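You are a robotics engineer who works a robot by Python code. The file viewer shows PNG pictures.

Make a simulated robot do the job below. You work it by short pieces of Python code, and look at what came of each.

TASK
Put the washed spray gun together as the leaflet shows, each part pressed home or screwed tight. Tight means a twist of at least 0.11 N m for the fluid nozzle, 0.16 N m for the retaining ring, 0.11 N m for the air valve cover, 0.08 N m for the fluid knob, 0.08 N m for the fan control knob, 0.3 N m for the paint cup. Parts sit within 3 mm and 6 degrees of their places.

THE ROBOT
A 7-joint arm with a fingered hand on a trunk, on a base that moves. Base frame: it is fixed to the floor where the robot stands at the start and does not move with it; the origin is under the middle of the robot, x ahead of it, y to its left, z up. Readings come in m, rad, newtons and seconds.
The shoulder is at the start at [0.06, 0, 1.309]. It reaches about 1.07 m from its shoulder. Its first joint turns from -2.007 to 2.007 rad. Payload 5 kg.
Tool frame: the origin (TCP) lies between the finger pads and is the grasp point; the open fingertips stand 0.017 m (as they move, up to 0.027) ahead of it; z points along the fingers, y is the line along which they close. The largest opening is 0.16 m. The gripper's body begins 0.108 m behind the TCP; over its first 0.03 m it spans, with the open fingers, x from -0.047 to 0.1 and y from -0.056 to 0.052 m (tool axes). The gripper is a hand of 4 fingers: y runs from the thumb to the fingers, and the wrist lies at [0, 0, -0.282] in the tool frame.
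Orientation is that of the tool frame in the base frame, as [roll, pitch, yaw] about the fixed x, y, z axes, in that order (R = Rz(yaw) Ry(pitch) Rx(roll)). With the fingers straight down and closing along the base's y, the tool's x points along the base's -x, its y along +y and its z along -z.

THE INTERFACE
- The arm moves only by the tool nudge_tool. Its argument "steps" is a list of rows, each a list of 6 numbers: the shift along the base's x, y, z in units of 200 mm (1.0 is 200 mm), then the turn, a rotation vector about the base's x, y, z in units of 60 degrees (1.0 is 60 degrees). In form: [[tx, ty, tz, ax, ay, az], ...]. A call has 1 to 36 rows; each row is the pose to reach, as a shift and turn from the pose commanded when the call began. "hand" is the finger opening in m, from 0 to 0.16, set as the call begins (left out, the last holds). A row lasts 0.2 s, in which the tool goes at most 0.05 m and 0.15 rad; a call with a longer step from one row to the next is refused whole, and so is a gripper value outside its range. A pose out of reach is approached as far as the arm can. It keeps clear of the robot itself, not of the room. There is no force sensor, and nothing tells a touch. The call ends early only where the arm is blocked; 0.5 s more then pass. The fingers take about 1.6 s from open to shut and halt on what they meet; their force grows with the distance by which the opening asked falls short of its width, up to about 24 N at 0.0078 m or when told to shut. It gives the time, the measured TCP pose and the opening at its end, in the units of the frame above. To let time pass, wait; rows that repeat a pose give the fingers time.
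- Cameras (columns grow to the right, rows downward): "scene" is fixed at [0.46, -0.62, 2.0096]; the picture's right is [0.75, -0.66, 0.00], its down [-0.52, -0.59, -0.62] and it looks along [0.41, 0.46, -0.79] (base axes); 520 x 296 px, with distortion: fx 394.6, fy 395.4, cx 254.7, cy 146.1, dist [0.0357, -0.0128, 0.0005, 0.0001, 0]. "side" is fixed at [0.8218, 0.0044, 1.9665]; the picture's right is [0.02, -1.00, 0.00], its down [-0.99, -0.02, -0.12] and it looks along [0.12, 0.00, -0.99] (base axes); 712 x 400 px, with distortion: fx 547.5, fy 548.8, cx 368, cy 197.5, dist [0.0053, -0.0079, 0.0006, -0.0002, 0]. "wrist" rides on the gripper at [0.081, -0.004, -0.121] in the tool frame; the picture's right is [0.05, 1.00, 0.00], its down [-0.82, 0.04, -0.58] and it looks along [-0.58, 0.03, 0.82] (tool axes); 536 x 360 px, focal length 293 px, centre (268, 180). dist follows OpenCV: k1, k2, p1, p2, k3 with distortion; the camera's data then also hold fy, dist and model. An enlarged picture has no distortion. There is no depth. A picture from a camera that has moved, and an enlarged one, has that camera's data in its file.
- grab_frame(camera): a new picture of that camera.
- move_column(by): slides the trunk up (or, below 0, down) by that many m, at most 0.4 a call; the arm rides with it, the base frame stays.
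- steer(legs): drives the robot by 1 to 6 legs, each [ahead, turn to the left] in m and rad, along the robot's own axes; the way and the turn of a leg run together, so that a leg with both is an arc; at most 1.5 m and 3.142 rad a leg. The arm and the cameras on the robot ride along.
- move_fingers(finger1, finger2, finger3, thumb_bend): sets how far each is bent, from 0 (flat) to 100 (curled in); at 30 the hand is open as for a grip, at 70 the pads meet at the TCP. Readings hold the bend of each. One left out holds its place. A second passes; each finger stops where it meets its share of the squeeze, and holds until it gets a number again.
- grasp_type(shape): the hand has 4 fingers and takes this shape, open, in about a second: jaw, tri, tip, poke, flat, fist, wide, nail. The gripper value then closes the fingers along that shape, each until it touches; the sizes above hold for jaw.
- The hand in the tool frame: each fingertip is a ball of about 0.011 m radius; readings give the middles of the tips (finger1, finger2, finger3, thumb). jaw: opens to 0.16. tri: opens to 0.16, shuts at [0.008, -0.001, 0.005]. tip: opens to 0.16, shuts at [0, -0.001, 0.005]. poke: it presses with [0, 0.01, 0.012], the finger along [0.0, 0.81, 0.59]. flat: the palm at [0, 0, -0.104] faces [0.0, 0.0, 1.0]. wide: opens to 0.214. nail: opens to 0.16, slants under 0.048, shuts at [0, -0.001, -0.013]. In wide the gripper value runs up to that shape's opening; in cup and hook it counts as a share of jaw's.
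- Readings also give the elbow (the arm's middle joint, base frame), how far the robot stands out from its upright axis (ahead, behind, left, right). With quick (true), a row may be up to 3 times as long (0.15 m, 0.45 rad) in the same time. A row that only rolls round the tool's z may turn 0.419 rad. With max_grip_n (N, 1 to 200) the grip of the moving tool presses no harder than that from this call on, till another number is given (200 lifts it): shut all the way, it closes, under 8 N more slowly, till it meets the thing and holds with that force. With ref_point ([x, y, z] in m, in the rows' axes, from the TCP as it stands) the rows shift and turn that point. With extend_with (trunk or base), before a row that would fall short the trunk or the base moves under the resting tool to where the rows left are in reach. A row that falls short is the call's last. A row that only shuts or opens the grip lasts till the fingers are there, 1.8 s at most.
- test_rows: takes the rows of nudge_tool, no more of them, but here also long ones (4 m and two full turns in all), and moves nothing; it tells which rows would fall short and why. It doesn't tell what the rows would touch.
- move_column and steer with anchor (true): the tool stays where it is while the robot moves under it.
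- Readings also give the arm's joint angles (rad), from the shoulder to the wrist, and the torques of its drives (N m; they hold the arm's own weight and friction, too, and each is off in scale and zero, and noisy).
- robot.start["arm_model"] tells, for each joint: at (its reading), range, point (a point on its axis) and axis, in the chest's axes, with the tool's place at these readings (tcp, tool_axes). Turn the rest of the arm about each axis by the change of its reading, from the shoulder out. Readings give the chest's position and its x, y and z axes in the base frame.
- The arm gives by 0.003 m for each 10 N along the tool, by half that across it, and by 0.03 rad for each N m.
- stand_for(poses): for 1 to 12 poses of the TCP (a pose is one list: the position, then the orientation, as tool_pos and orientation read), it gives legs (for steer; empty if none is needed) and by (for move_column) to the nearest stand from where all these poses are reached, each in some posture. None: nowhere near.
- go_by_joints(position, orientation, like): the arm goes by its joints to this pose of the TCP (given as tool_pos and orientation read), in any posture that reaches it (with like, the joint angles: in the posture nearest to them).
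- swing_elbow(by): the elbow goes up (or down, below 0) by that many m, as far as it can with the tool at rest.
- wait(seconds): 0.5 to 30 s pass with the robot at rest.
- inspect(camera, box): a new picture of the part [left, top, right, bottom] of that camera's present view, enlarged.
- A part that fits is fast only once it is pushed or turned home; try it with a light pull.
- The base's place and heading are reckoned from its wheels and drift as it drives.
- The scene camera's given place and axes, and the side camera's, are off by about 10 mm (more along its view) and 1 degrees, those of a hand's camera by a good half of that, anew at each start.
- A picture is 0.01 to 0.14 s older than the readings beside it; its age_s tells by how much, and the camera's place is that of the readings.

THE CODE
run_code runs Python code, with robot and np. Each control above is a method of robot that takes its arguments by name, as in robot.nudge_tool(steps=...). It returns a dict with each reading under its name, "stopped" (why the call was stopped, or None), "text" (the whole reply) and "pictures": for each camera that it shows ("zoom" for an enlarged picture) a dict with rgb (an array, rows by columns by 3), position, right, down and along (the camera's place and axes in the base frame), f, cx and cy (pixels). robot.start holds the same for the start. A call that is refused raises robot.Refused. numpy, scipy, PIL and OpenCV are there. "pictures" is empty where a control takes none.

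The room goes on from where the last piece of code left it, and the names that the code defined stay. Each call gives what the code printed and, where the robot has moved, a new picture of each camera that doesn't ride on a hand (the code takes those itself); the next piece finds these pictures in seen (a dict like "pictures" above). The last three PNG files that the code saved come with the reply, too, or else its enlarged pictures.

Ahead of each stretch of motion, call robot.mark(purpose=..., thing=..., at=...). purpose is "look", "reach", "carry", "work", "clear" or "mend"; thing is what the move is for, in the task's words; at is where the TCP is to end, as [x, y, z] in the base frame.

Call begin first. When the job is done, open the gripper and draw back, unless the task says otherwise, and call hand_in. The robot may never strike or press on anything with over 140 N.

Request:
begin()

```text
The code runs in /workdir/runs/start0.
clock: 0.0
tool_pos: [0.3884, -0.3388, 1.0106]
orientation: [3.141, 0.0, -3.14]
opening: 0.1601
shape: jaw
bend: [30.0, 30.0, 30.0, 30.0]
fingertips: [[0.0298, 0.0896, 0.0072], [0.0002, 0.0903, 0.0069], [-0.0296, 0.09, 0.0078], [-0.0005, -0.0921, 0.0042]]
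joint angles: [0.977, 0.579, 0.208, 2.053, -0.382, 0.616, -2.339]
joint torques: [0.47, -22.96, -0.79, -7.03, -0.06, -0.05, -0.08]
elbow: [0.1996, -0.1987, 1.6106]
trunk travel left (down, up): [-0.918, 0.072]
robot x, y, heading: [-0.0012, 0.0009, -0.002]
stands out: [0.455, 0.302, 0.345, 0.446]
chest position: [-0.0002, 0.0003, 1.3094]
chest axes: [[1.0, 0.0, 0.0], [0.0, 1.0, 0.0001], [0.0, -0.0001, 1.0]]
at 0 s; pictures: scene, side
```

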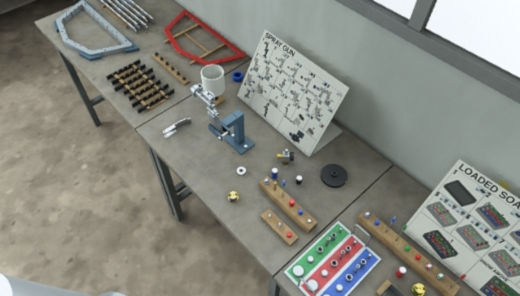

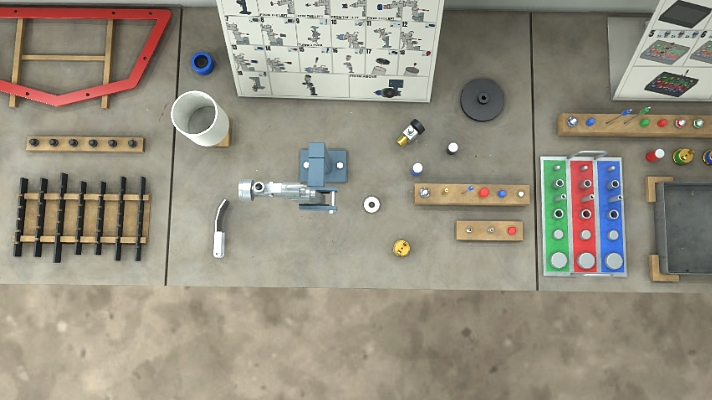

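```python
from PIL import Image
import cv2, json
print(robot.start.keys())
for k,v in robot.start['pictures'].items():
    print(k,{a:(b if a!='rgb' else b.shape) for a,b in v.items()})
print(robot.start['arm_model'])
r=robot.inspect(camera='scene',box=[230,25,355,160])
z=r['pictures']['zoom']; print({a:(b if a!='rgb' else b.shape) for a,b in z.items()})
Image.fromarray(z['rgb']).save('a.png')
r=robot.inspect(camera='side',box=[210,0,450,110])
z=r['pictures']['zoom']; print({a:(b if a!='rgb' else b.shape) for a,b in z.items()})
Image.fromarray(z['rgb']).save('b.png')
```

```text
dict_keys(['stopped', 'text', 'clock', 'tool_pos', 'orientation', 'opening', 'shape', 'bend', 'fingertips', 'joint angles', 'joint torques', 'elbow', 'trunk travel left (down, up)', 'robot x, y, heading', 'stands out', 'chest position', 'chest axes', 'pictures', 'arm_model'])
scene {'position': array([ 0.46  , -0.62  ,  2.0096]), 'right': array([ 0.7497, -0.6618,  0.    ]), 'down': array([-0.5217, -0.5909, -0.6154]), 'along': array([ 0.4073,  0.4613, -0.7882]), 'f': 394.6, 'cx': 254.7, 'cy': 146.1, 'fy': 395.4, 'dist': array([ 0.0357, -0.0128,  0.0005,  0.0001,  0.    ]), 'model': 'radial', 'age_s': 0.053, 'rgb': (296, 520, 3)}
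wrist {'position': array([ 0.3078, -0.3427,  1.1306]), 'right': array([-5.180e-02,  9.987e-01,  9.000e-04]), 'down': array([0.8155, 0.0418, 0.5773]), 'along': array([ 0.5765,  0.0307, -0.8166]), 'f': 292.8, 'cx': 268.0, 'cy': 180.0, 'age_s': 0.029, 'rgb': (360, 536, 3)}
side {'position': array([0.8218, 0.0044, 1.9665]), 'right': array([ 0.0228, -0.9997,  0.    ]), 'down': array([-0.9919, -0.0226, -0.125 ]), 'along': array([ 0.125 ,  0.0028, -0.9922]), 'f': 547.5, 'cx': 368.0, 'cy': 197.5, 'fy': 548.8, 'dist': array([ 0.0053, -0.0079,  0.0006, -0.0002,  0.    ]), 'model': 'radial', 'age_s': 0.037, 'rgb': (400, 712, 3)}
{'at': [0.97791, 0.57962, 0.207, 2.05198, -0.38188, 0.61558, -2.33857], 'range': [[-1.95477, 1.95477], [-0.31416, 2.70526], [-2.56563, 2.56563], [0.03491, 2.56563], [-2.86234, 2.86234], [-2.86234, 2.86234], [-3.00197, 3.00197]], 'point': [[0.06, 0.0001, -0.0999], [0.06, 0.0001, 0.0001], [0.0955, -0.0526, 0.0972], [0.2031, -0.1979, 0.3026], [0.2776, -0.2607, 0.2136], [0.3885, -0.3382, -0.0169], [0.3885, -0.3382, -0.0869]], 'axis': [[0.0, -0.0001, -1.0], [0.8294, 0.5587, 0.0], [0.3059, -0.4542, 0.8367], [0.7156, 0.6894, 0.1125], [0.4151, -0.2901, -0.8623], [0.6014, 0.623, -0.5002], [0.0001, -0.0001, -1.0]], 'slides': [False, False, False, False, False, False, False], 'tcp': [0.3885, -0.3383, -0.2986], 'tool_axes': [[-1.0, -0.0001, -0.0001], [-0.0001, 1.0, -0.0001], [0.0001, -0.0001, -1.0]]}
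{'position': array([ 0.46  , -0.62  ,  2.0096]), 'right': array([ 0.7497, -0.6618,  0.    ]), 'down': array([-0.5217, -0.5909, -0.6154]), 'along': array([ 0.4073,  0.4613, -0.7882]), 'f': 866.8, 'cx': 177.1, 'cy': 264.7, 'age_s': 0.053, 'rgb': (295, 520, 3)}
{'position': array([0.8218, 0.0044, 1.9665]), 'right': array([ 0.0228, -0.9997,  0.    ]), 'down': array([-0.9919, -0.0226, -0.125 ]), 'along': array([ 0.125 ,  0.0028, -0.9922]), 'f': 1624.8, 'cx': 468.6, 'cy': 615.0, 'age_s': 0.037, 'rgb': (398, 712, 3)}
at 0 s; pictures: a.png, b.png
```

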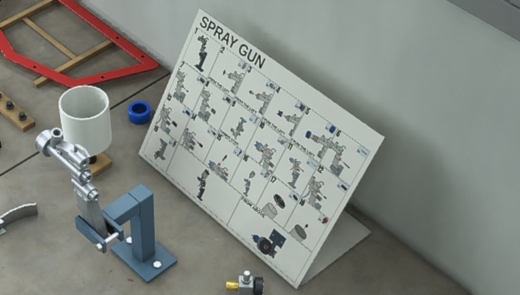

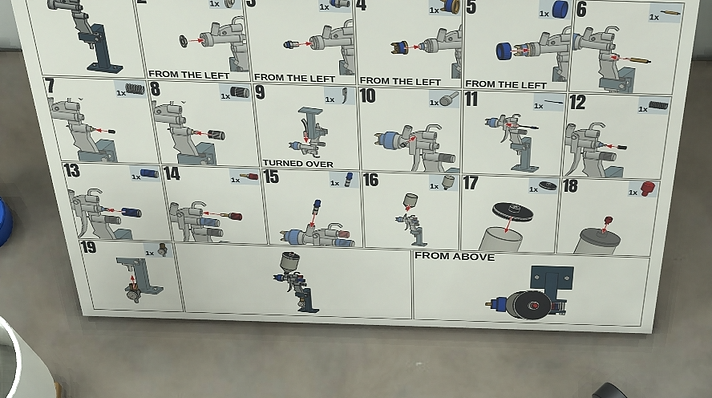

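```python
def zoom(cam,box):
    r=robot.inspect(camera=cam,box=[int(b) for b in box]); return r['pictures']['zoom']
def save(a,n,s=1):
    if isinstance(a,dict): a=a['rgb']
    im=Image.fromarray(a)
    if s!=1: im=im.resize((int(im.width*s),int(im.height*s)),Image.LANCZOS)
    im.save(n)
save(zoom('side',[215,0,334,60]),'a.png',2)
save(zoom('side',[325,0,444,60]),'b.png',2)
save(zoom('side',[225,38,344,102]),'c.png',2)
```

```text
at 0 s; pictures: a.png, b.png, c.png
```

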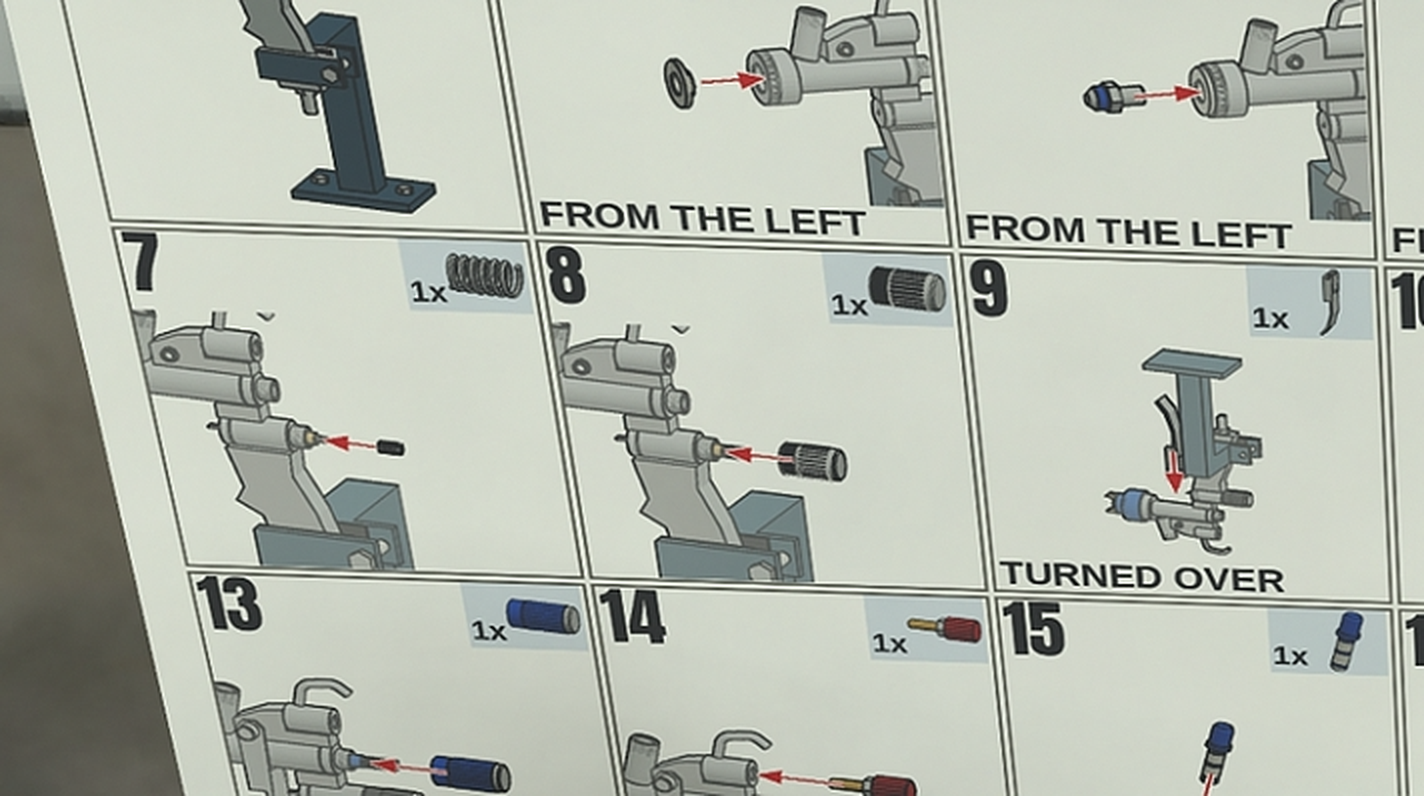

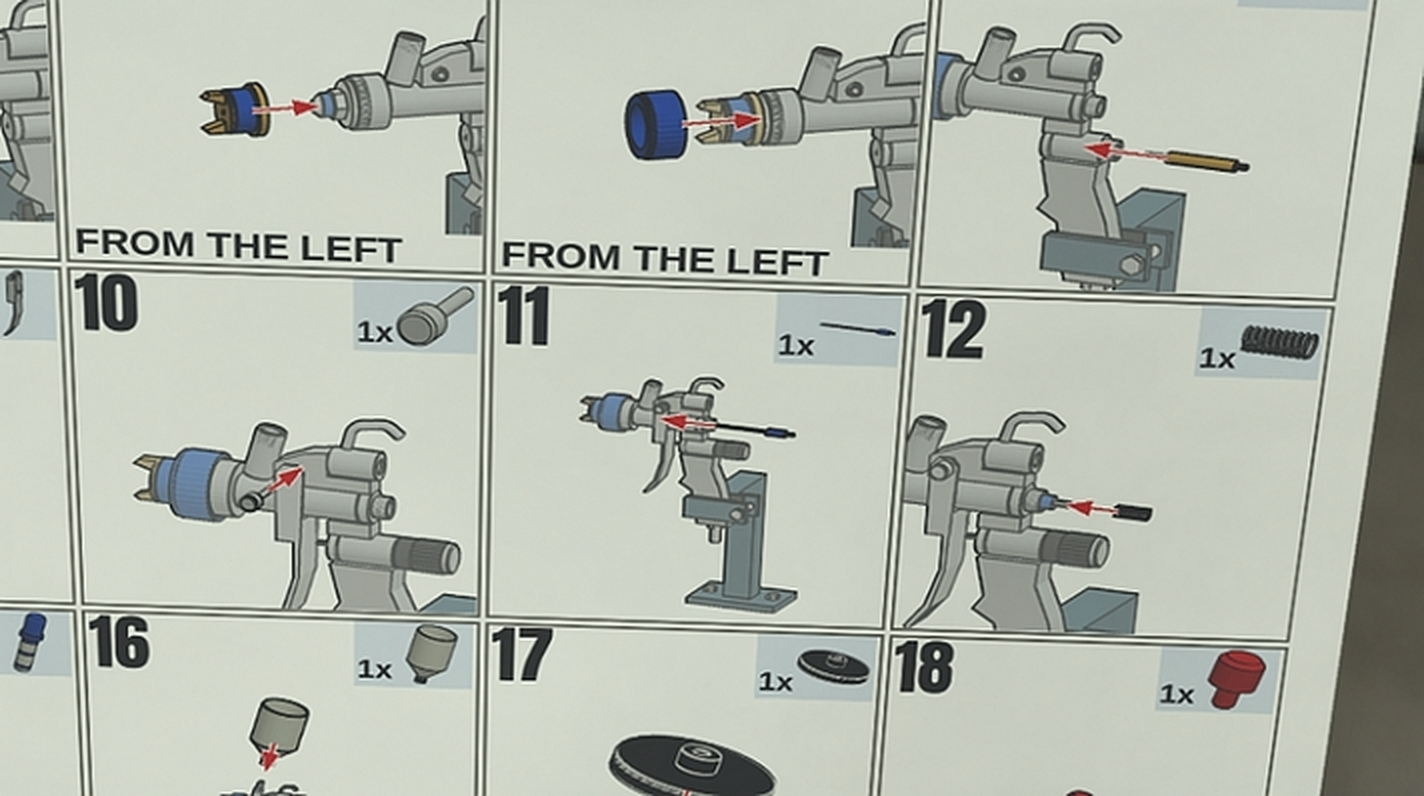

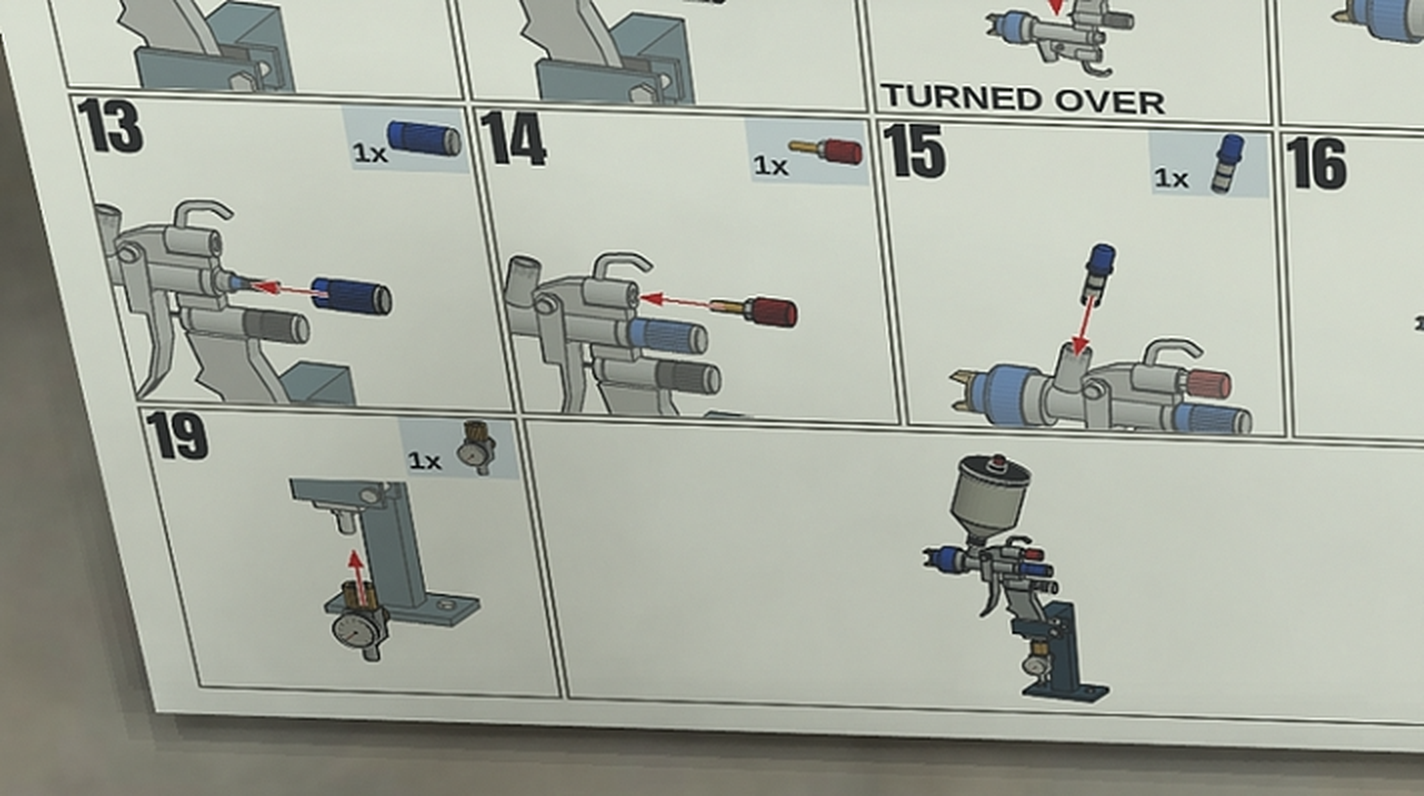

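```python
save(zoom('side',[325,38,444,102]),'a.png',2)
save(zoom('side',[225,135,365,225]),'b.png',2)
save(zoom('side',[405,170,540,250]),'c.png',2)
```

```text
at 0 s; pictures: a.png, b.png, c.png
```

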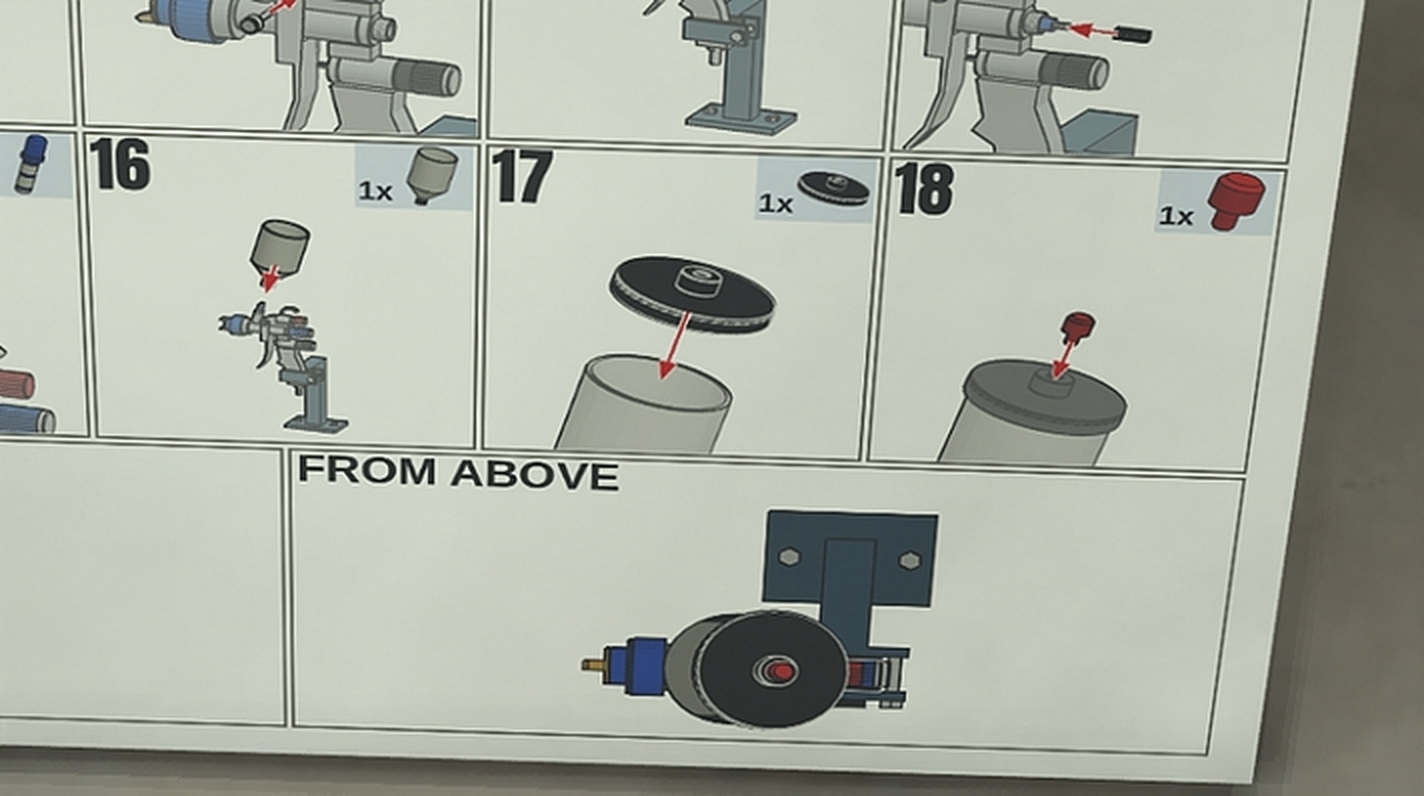

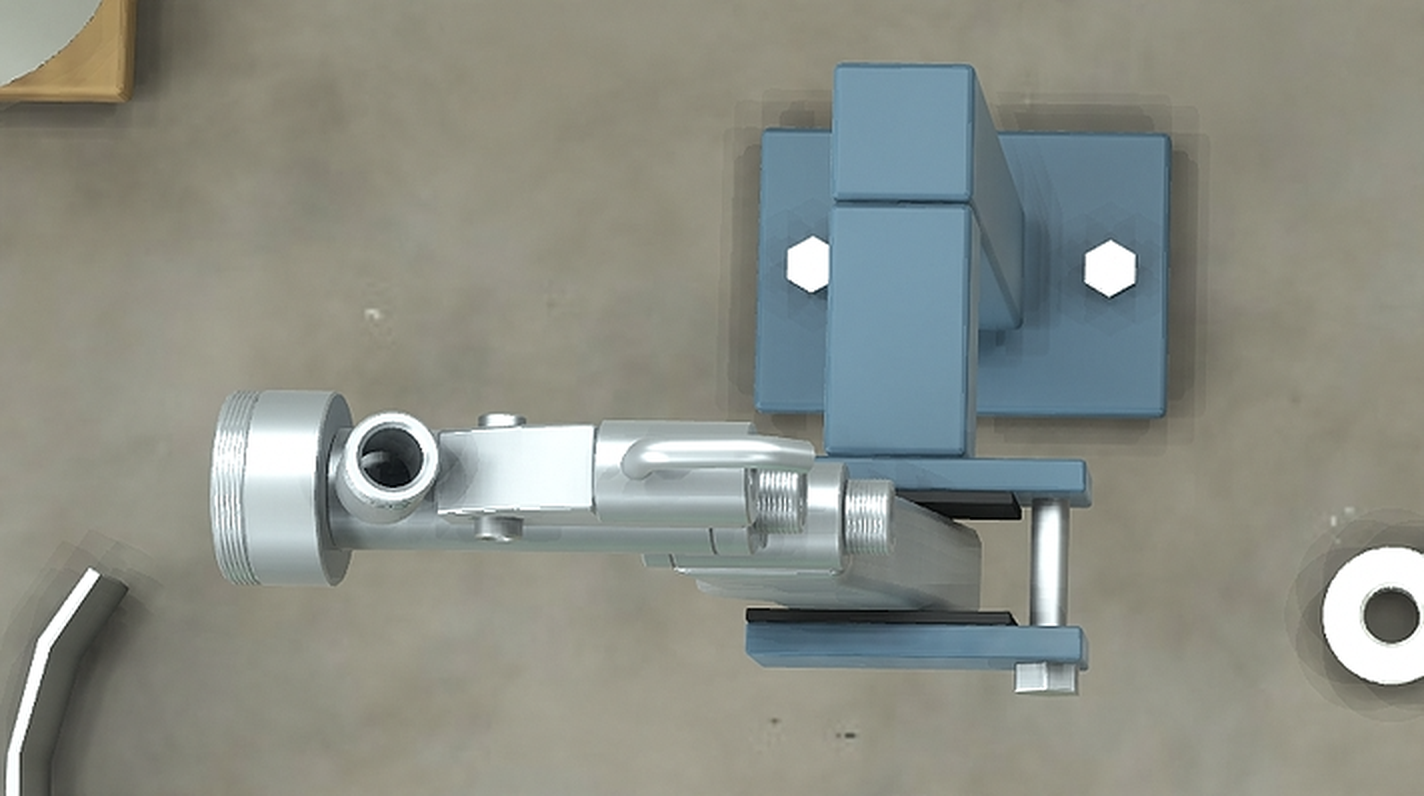

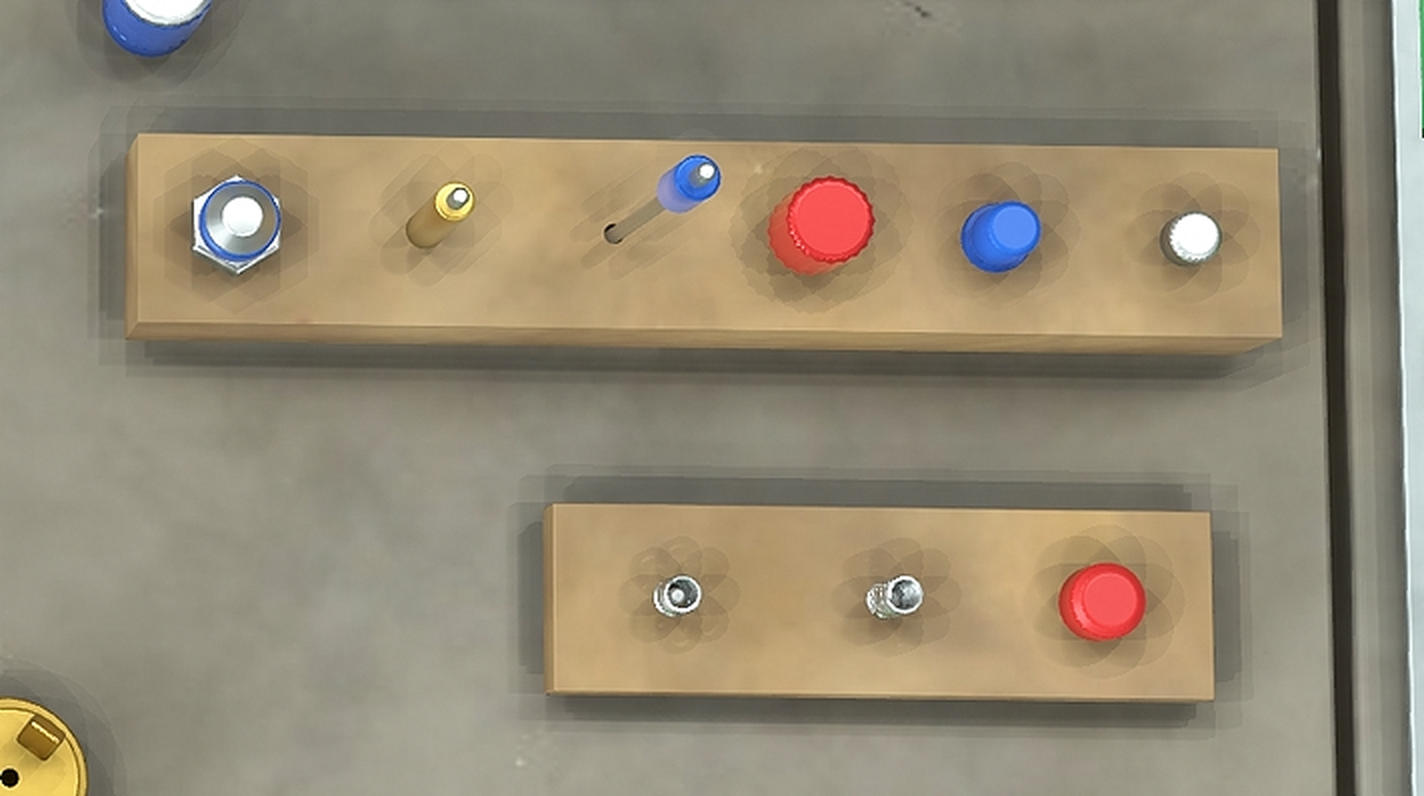

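```python
save(zoom('side',[380,105,500,185]),'a.png',2)
save(zoom('side',[160,45,280,155]),'b.png',2)
save(zoom('side',[190,185,310,265]),'c.png',2)
```

```text
at 0 s; pictures: a.png, b.png, c.png
```

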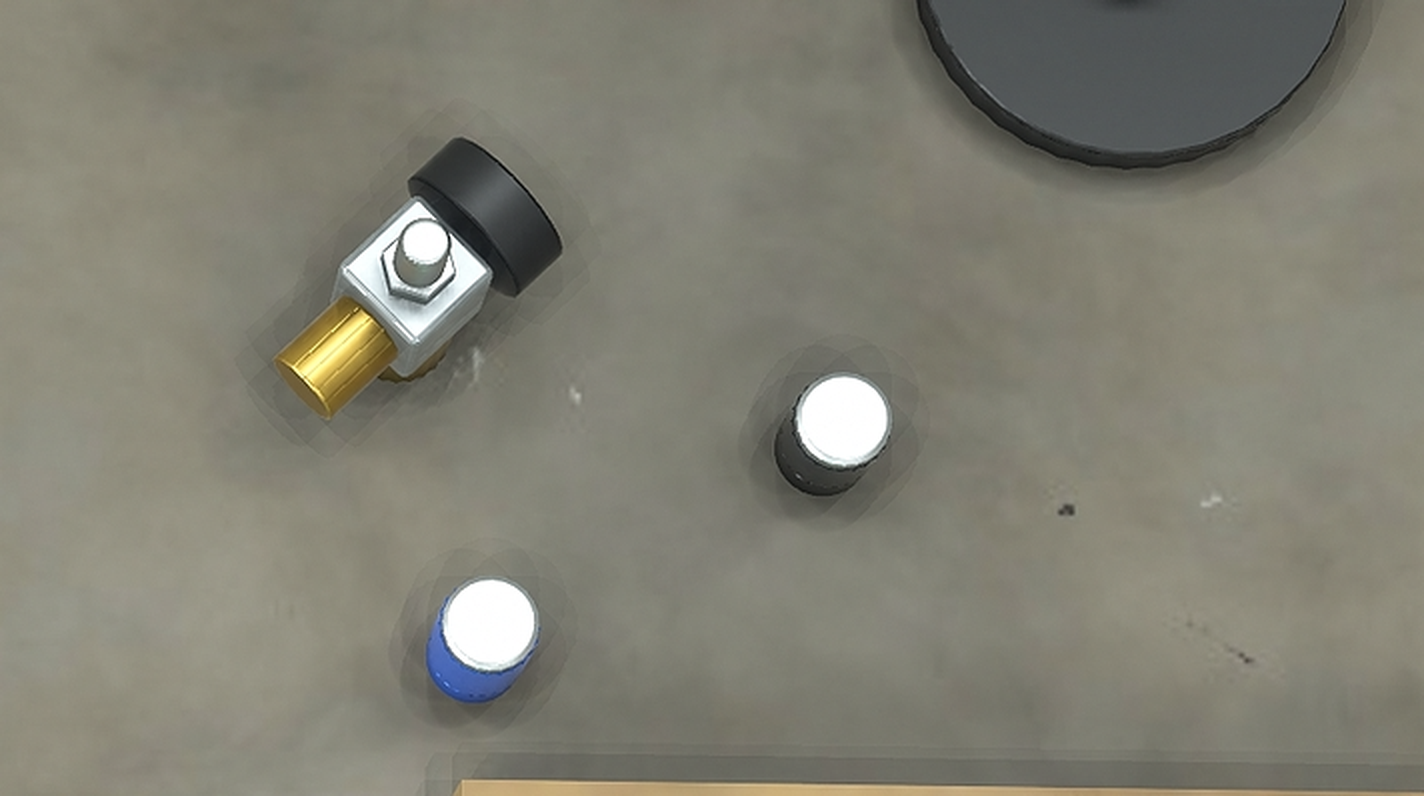

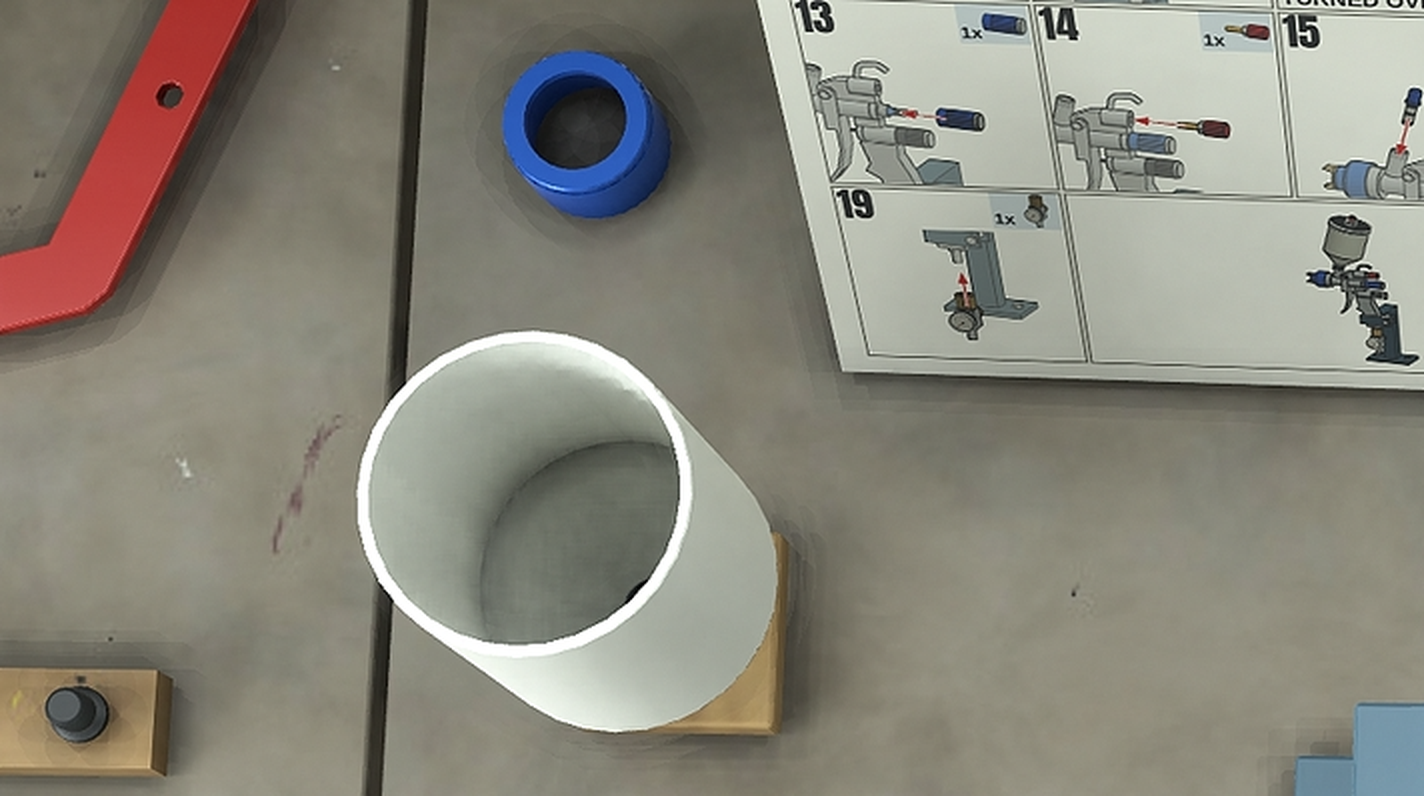

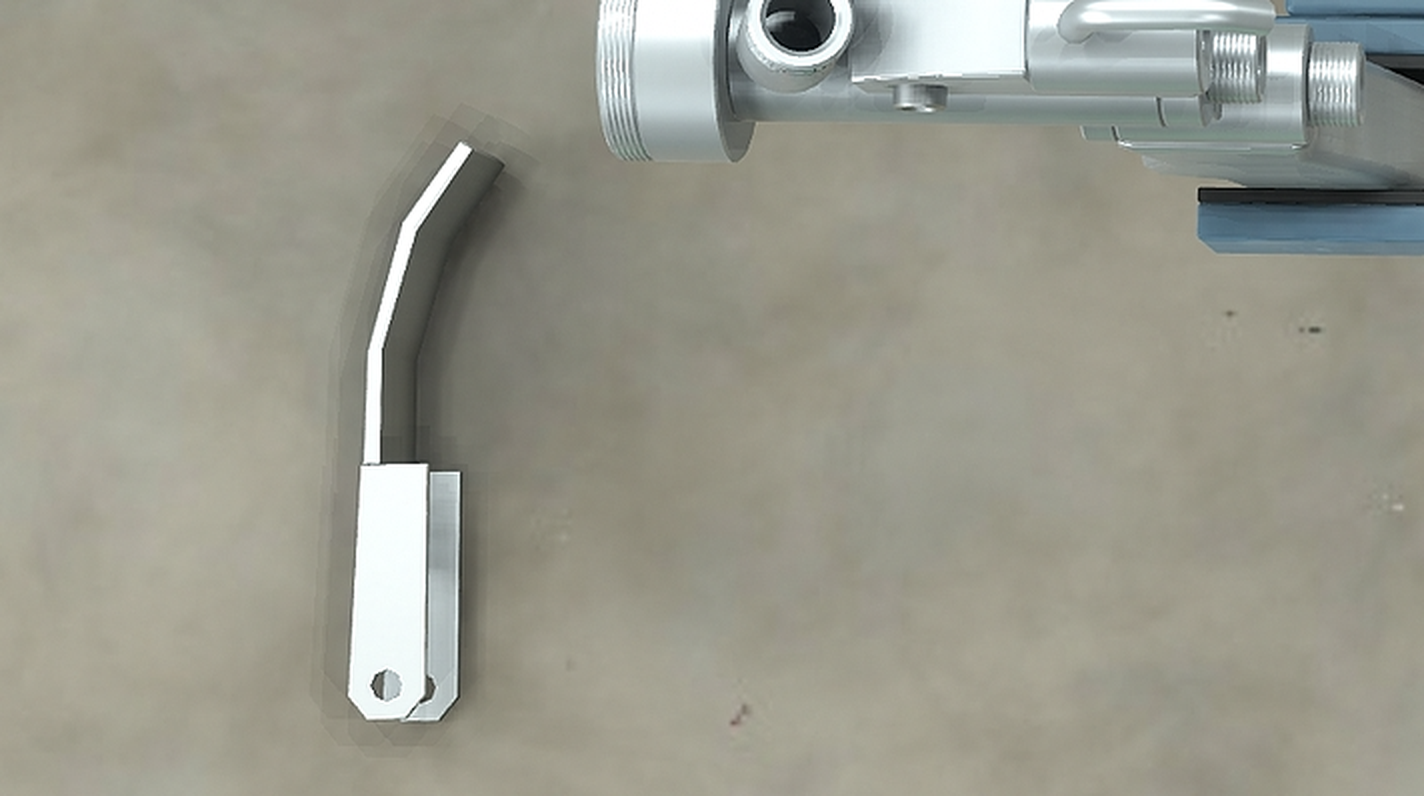

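```python
save(zoom('scene',[170,75,270,160]),'a.png',2.5)
save(zoom('scene',[250,165,337,250]),'b.png',2.5)
save(zoom('scene',[220,140,350,210]),'c.png',2.5)
```

```text
at 0 s; pictures: a.png, b.png, c.png
```

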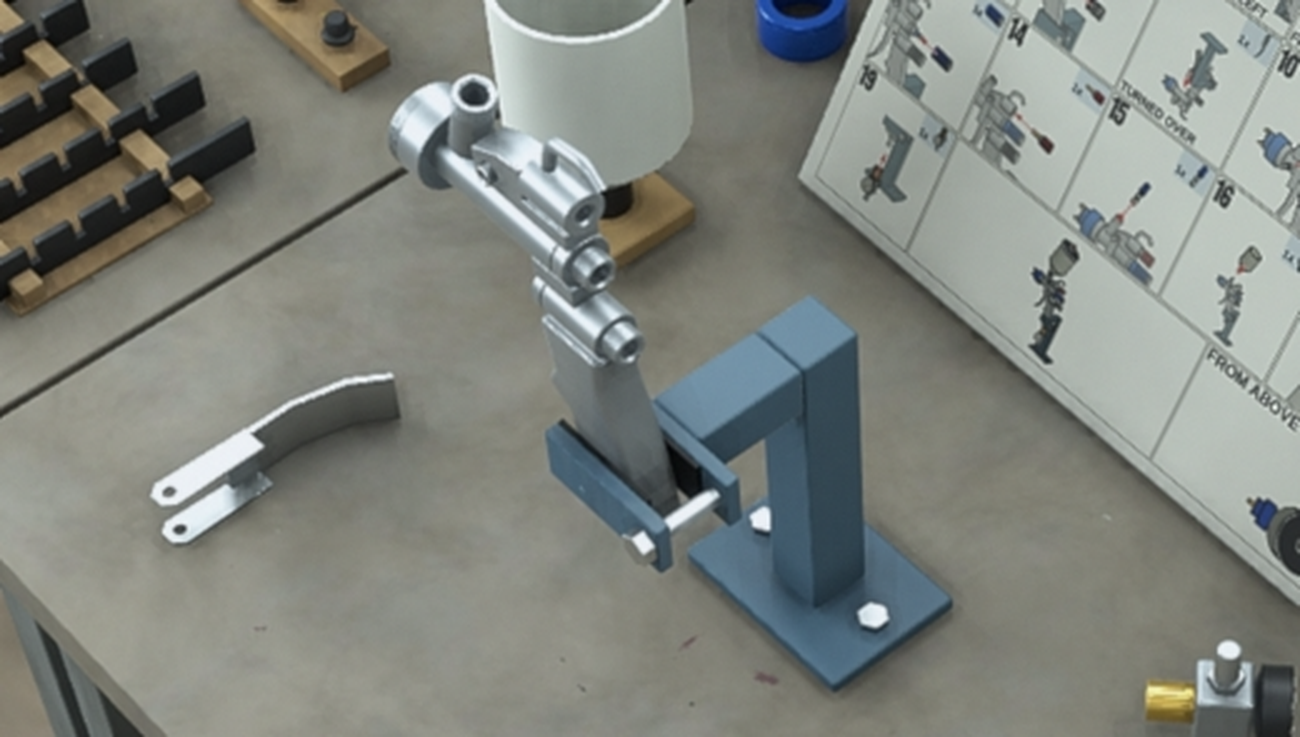

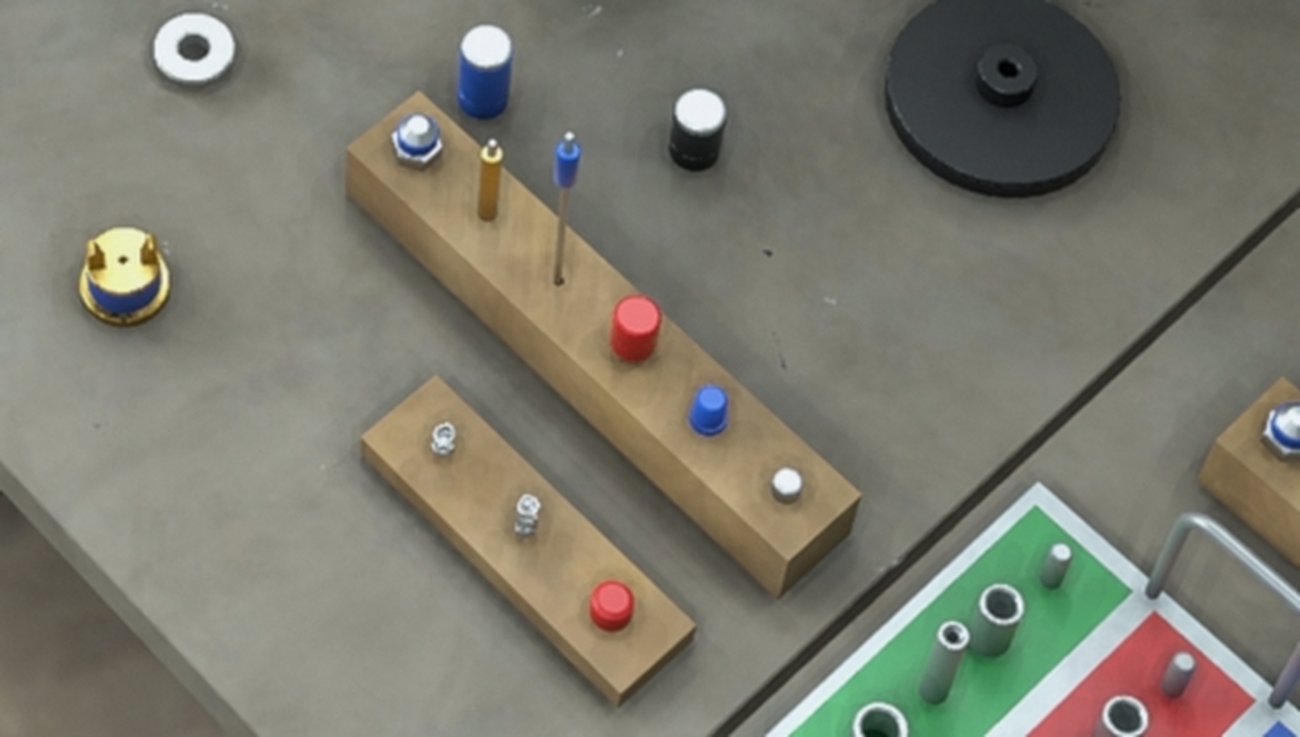

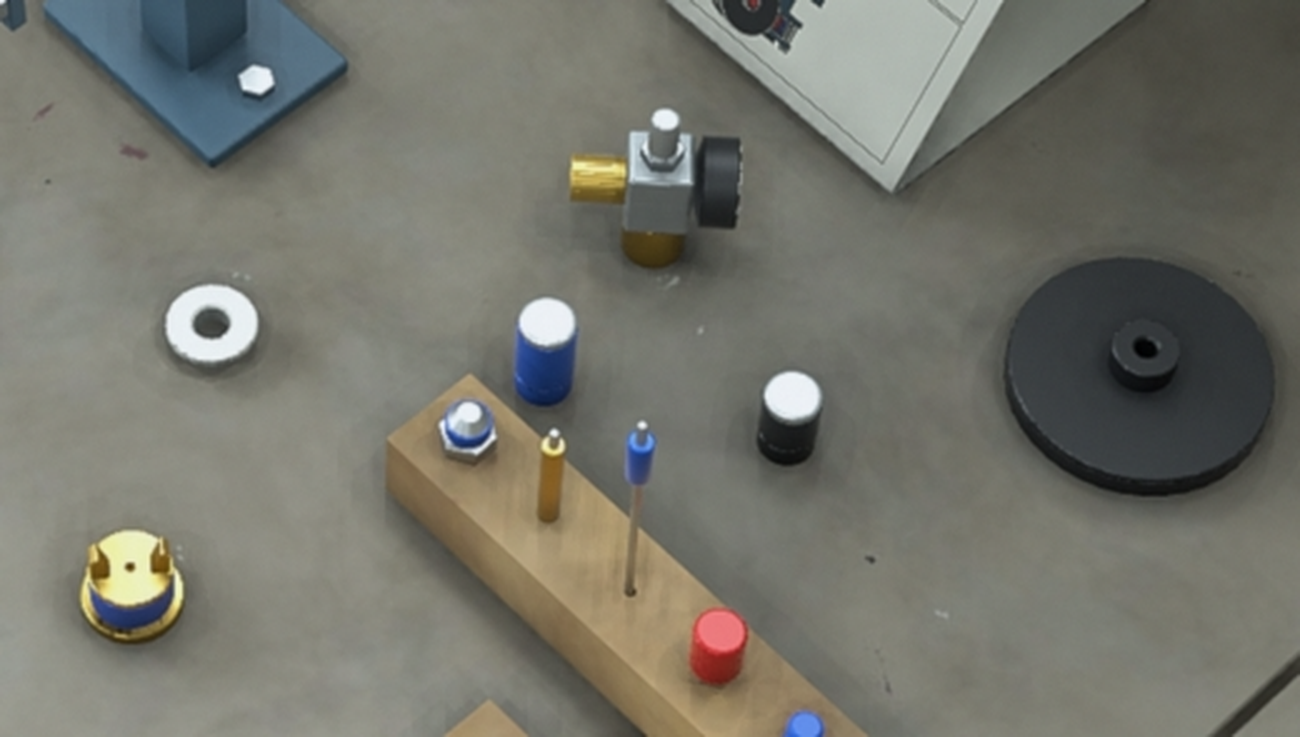

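```python
save(zoom('scene',[252,28,310,78]),'a.png',2.5)
save(zoom('scene',[295,58,352,110]),'b.png',2.5)
r=robot.grab_frame(camera='wrist'); print(r['text']); save(r['pictures']['wrist'],'c.png',2)
```

```text
taken
at 0 s; pictures: a.png, b.png, c.png
```

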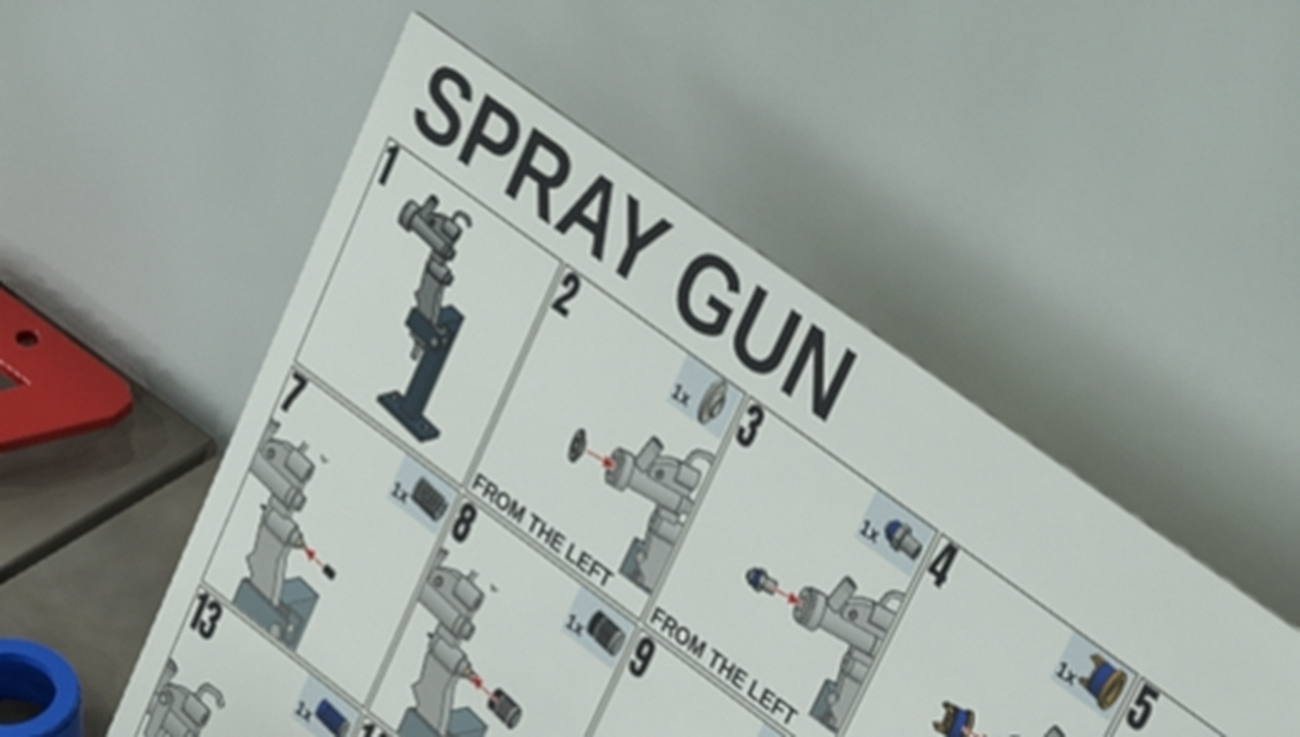

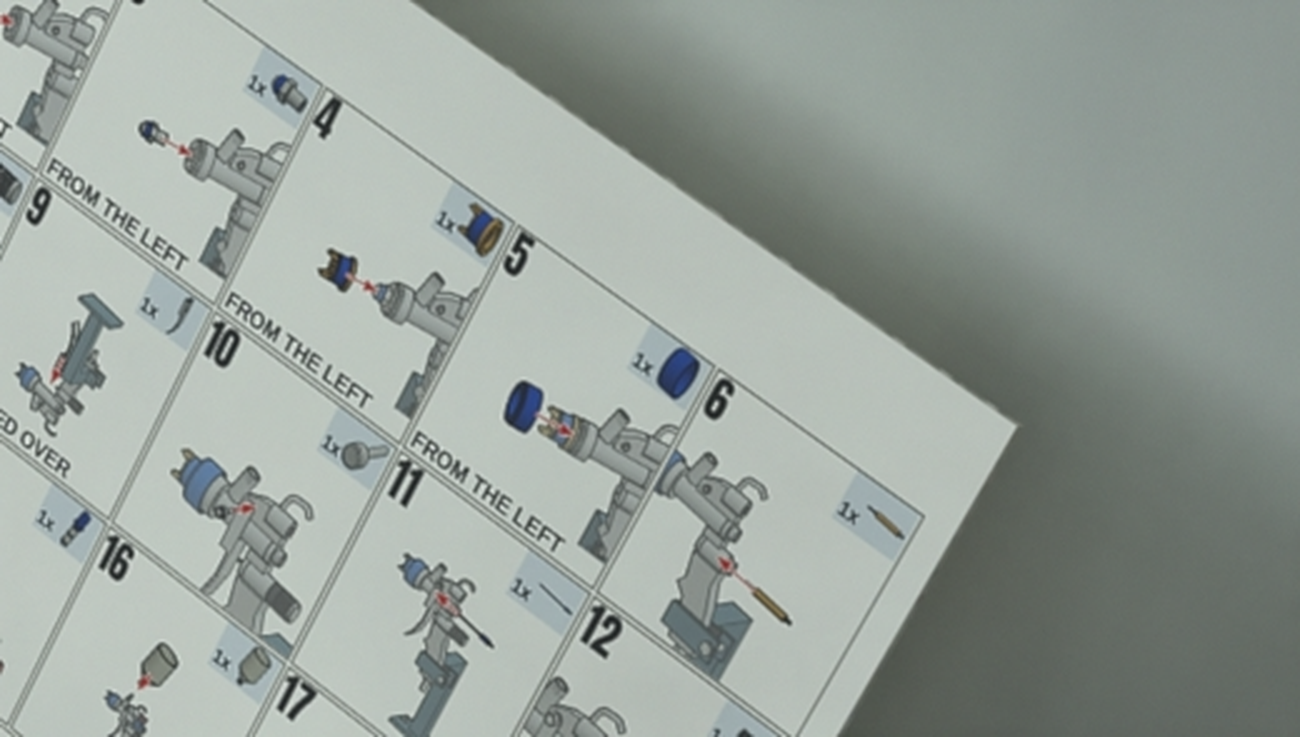

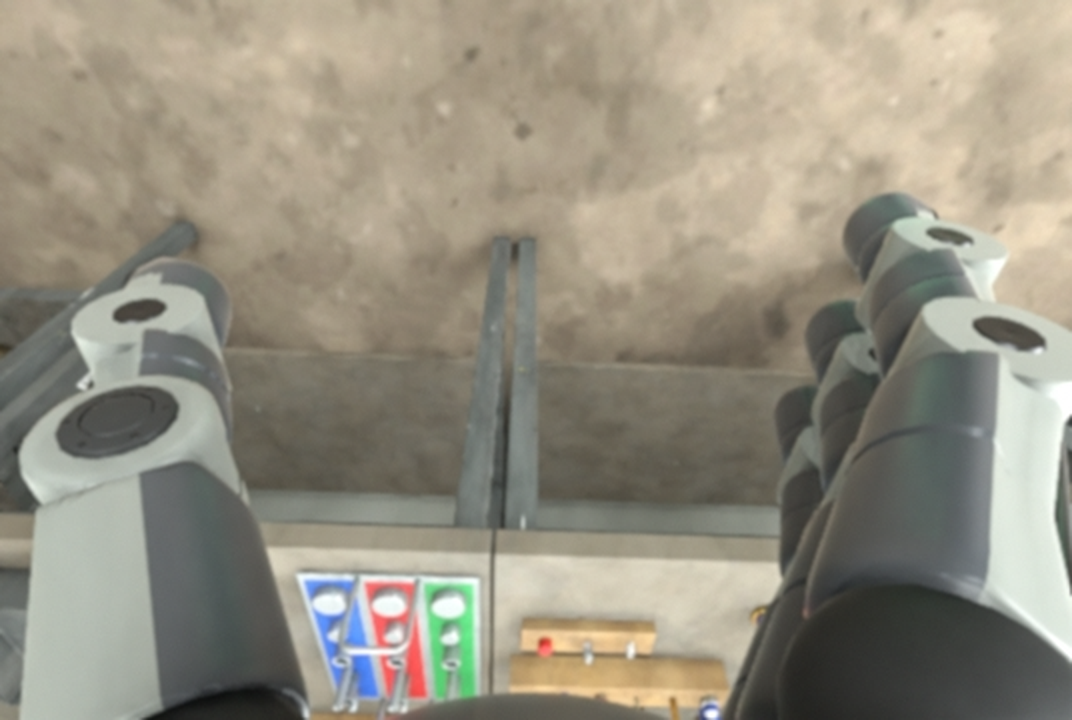

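```python
from scipy.spatial.transform import Rotation as Rot
from scipy.optimize import least_squares
np.set_printoptions(precision=4,suppress=True,linewidth=160)
P={}
def Z(name,cam,box,s=2):
    z=zoom(cam,box); z['cam']=cam; z['s']=s; z['box']=box; P[name]=z; return z
Z('S1','side',[225,135,365,225]);Z('S2','side',[405,170,540,250]);Z('S3','side',[380,105,500,185]);Z('S4','side',[160,45,280,155]);Z('S5','side',[190,185,310,265])
Z('C1','scene',[170,75,270,160],2.5);Z('C2','scene',[250,165,337,250],2.5);Z('C3','scene',[220,140,350,210],2.5)
for k,z in P.items(): print(k,z['rgb'].shape,z['f'],z['cx'],z['cy'])
def nrm(z,uv):
    s=z['s']; u=(uv[0]+0.5)/s-0.5; v=(uv[1]+0.5)/s-0.5
    return np.array([(u-z['cx'])/z['f'],(v-z['cy'])/z['f'],1.0])
def camR(z):
    M=np.array([z['right'],z['down'],z['along']]).T
    U,_,V=np.linalg.svd(M); return U@V
def tri0(obs):
    A=np.zeros((3,3));b=np.zeros(3);L=[]
    for n,uv in obs:
        z=P[n]; d=camR(z)@nrm(z,uv); d/=np.linalg.norm(d); M=np.eye(3)-np.outer(d,d); A+=M;b+=M@z['position'];L.append((M,z['position']))
    x=np.linalg.solve(A,b); return x,max(np.linalg.norm(M@(x-p)) for M,p in L)
OB={
'boltR':[('S1',(1110,268)),('C1',(873,614))],
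'post_a':[('S1',(835,64)),('C1',(811,296))],
'post_b':[('S1',(975,66)),('C1',(858,334))],
'post_c':[('S1',(972,201)),('C1',(803,371))],
'port':[('S1',(390,455)),('C1',(475,94))],
'plate_b':[('S1',(1171,134)),('C1',(952,600))],
'plate_c':[('S1',(1167,414)),('C1',(835,683))],
'baffle':[('S1',(1391,616)),('C2',(194,47))],
'nozzle':[('S2',(242,215)),('C2',(419,124))],
'valve':[('S2',(458,196)),('C2',(492,143))],
'needle':[('S2',(707,171)),('C2',(570,135))],
'fan':[('S2',(831,218)),('C2',(637,314))],
'filter':[('S2',(1014,227)),('C2',(712,397))],
'pin':[('S2',(1194,236)),('C2',(787,480))],
'spr1':[('S2',(680,594)),('C2',(445,431))],
'spr2':[('S2',(904,594)),('C2',(528,503))],
'vent':[('S2',(1107,598)),('C2',(613,597))],
'fluid':[('S3',(490,624)),('C2',(486,46))],
'cover':[('S3',(843,419)),('C2',(700,110))],
'reg':[('S3',(425,241)),('C3',(665,120))],
'trig_hole':[('S5',(386,685)),('C1',(169,492))],
'trig_tip':[('S5',(466,145)),('C1',(393,375))],
'rackA':[('S2',(138,134)),('C2',(420,92))],
'rackB':[('S2',(1278,149)),('C2',(861,495))],
'rackC':[('S2',(1281,337)),('C2',(784,562))],
'rackD':[('S2',(136,322)),('C2',(347,150))],
'rack2A':[('S2',(553,504)),('C2',(436,376))],
'rack2B':[('S2',(1211,512)),('C2',(695,627))],
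'rack2C':[('S2',(1214,699)),('C2',(620,693))],
'rack2D':[('S2',(552,691)),('C2',(361,438))],
'spot1':[('S3',(1066,510)),('C2',(768,253))],
'spot2':[('S3',(1213,500)),('C2',(829,301))],
'spot3':[('S3',(575,395)),('C2',(620,53))],
'spot4':[('S5',(740,714)),('C1',(260,628))],
'spot5':[('S1',(847,735)),('C1',(582,689))],
}
for k,o in OB.items():
    x,e=tri0(o); print(k,x,round(e*1000,1))
```

```text
S1 (398, 712, 3) 2426.0 679.3 276.1
S2 (398, 712, 3) 2725.5 -164.3 136.8
S3 (398, 712, 3) 2725.5 -2.7 459.6
S4 (398, 712, 3) 1982.9 891.6 551.1
S5 (398, 712, 3) 2725.5 943.1 62.3
C1 (295, 520, 3) 1375.0 380.7 246.8
C2 (295, 520, 3) 1377.6 124.7 -65.8
C3 (295, 520, 3) 1580.8 138.7 32.2
boltR [1.0225 0.0662 0.8768] 0.8
post_a [1.035  0.1138 1.0233] 1.0
post_b [1.0353 0.0859 1.0238] 0.9
post_c [1.0079 0.0859 1.0226] 1.3
port [0.9348 0.1728 1.1523] 2.8
plate_b [1.0552 0.0534 0.871 ] 0.8
plate_c [0.99   0.0525 0.871 ] 0.9
baffle [0.9453 0.0004 0.865 ] 0.9
nozzle [ 0.9698 -0.1044  0.9036] 0.2
valve [ 0.9703 -0.1426  0.934 ] 0.1
needle [ 0.9689 -0.1808  0.9847] 0.2
fan [ 0.9717 -0.2198  0.9069] 0.2
filter [ 0.9725 -0.2584  0.8962] 0.5
pin [ 0.973  -0.2968  0.8865] 0.6
spr1 [ 0.8994 -0.1961  0.8738] 0.0
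spr2 [ 0.8999 -0.2396  0.8798] 0.1
vent [ 0.901  -0.283   0.8692] 0.1
fluid [ 1.0188 -0.09    0.8933] 0.0
cover [ 1.0651 -0.1623  0.8831] 0.7
reg [ 1.0876 -0.0734  0.931 ] 0.4
trig_hole [0.836  0.3011 0.8937] 4.4
trig_tip [0.9431 0.2892 0.8989] 3.2
rackA [ 0.9883 -0.0853  0.8857] 0.1
rackB [ 0.9924 -0.3164  0.8783] 0.8
rackC [ 0.9536 -0.3163  0.8772] 0.1
rackD [ 0.9504 -0.0854  0.8832] 0.4
rack2A [ 0.9177 -0.1724  0.8614] 0.3
rack2B [ 0.9197 -0.3074  0.8572] 0.1
rack2C [ 0.8817 -0.3075  0.8573] 0.0
rack2D [ 0.8798 -0.1725  0.8598] 0.4
spot1 [ 1.0541 -0.2138  0.8515] 1.0
spot2 [ 1.0568 -0.2443  0.8511] 0.7
spot3 [ 1.0748 -0.1107  0.8565] 0.7
spot4 [0.8326 0.2374 0.8641] 4.0
spot5 [0.9143 0.1246 0.8618] 2.3
at 0 s; pictures: 024_zoom.png, 025_zoom.png, 026_zoom.png
```

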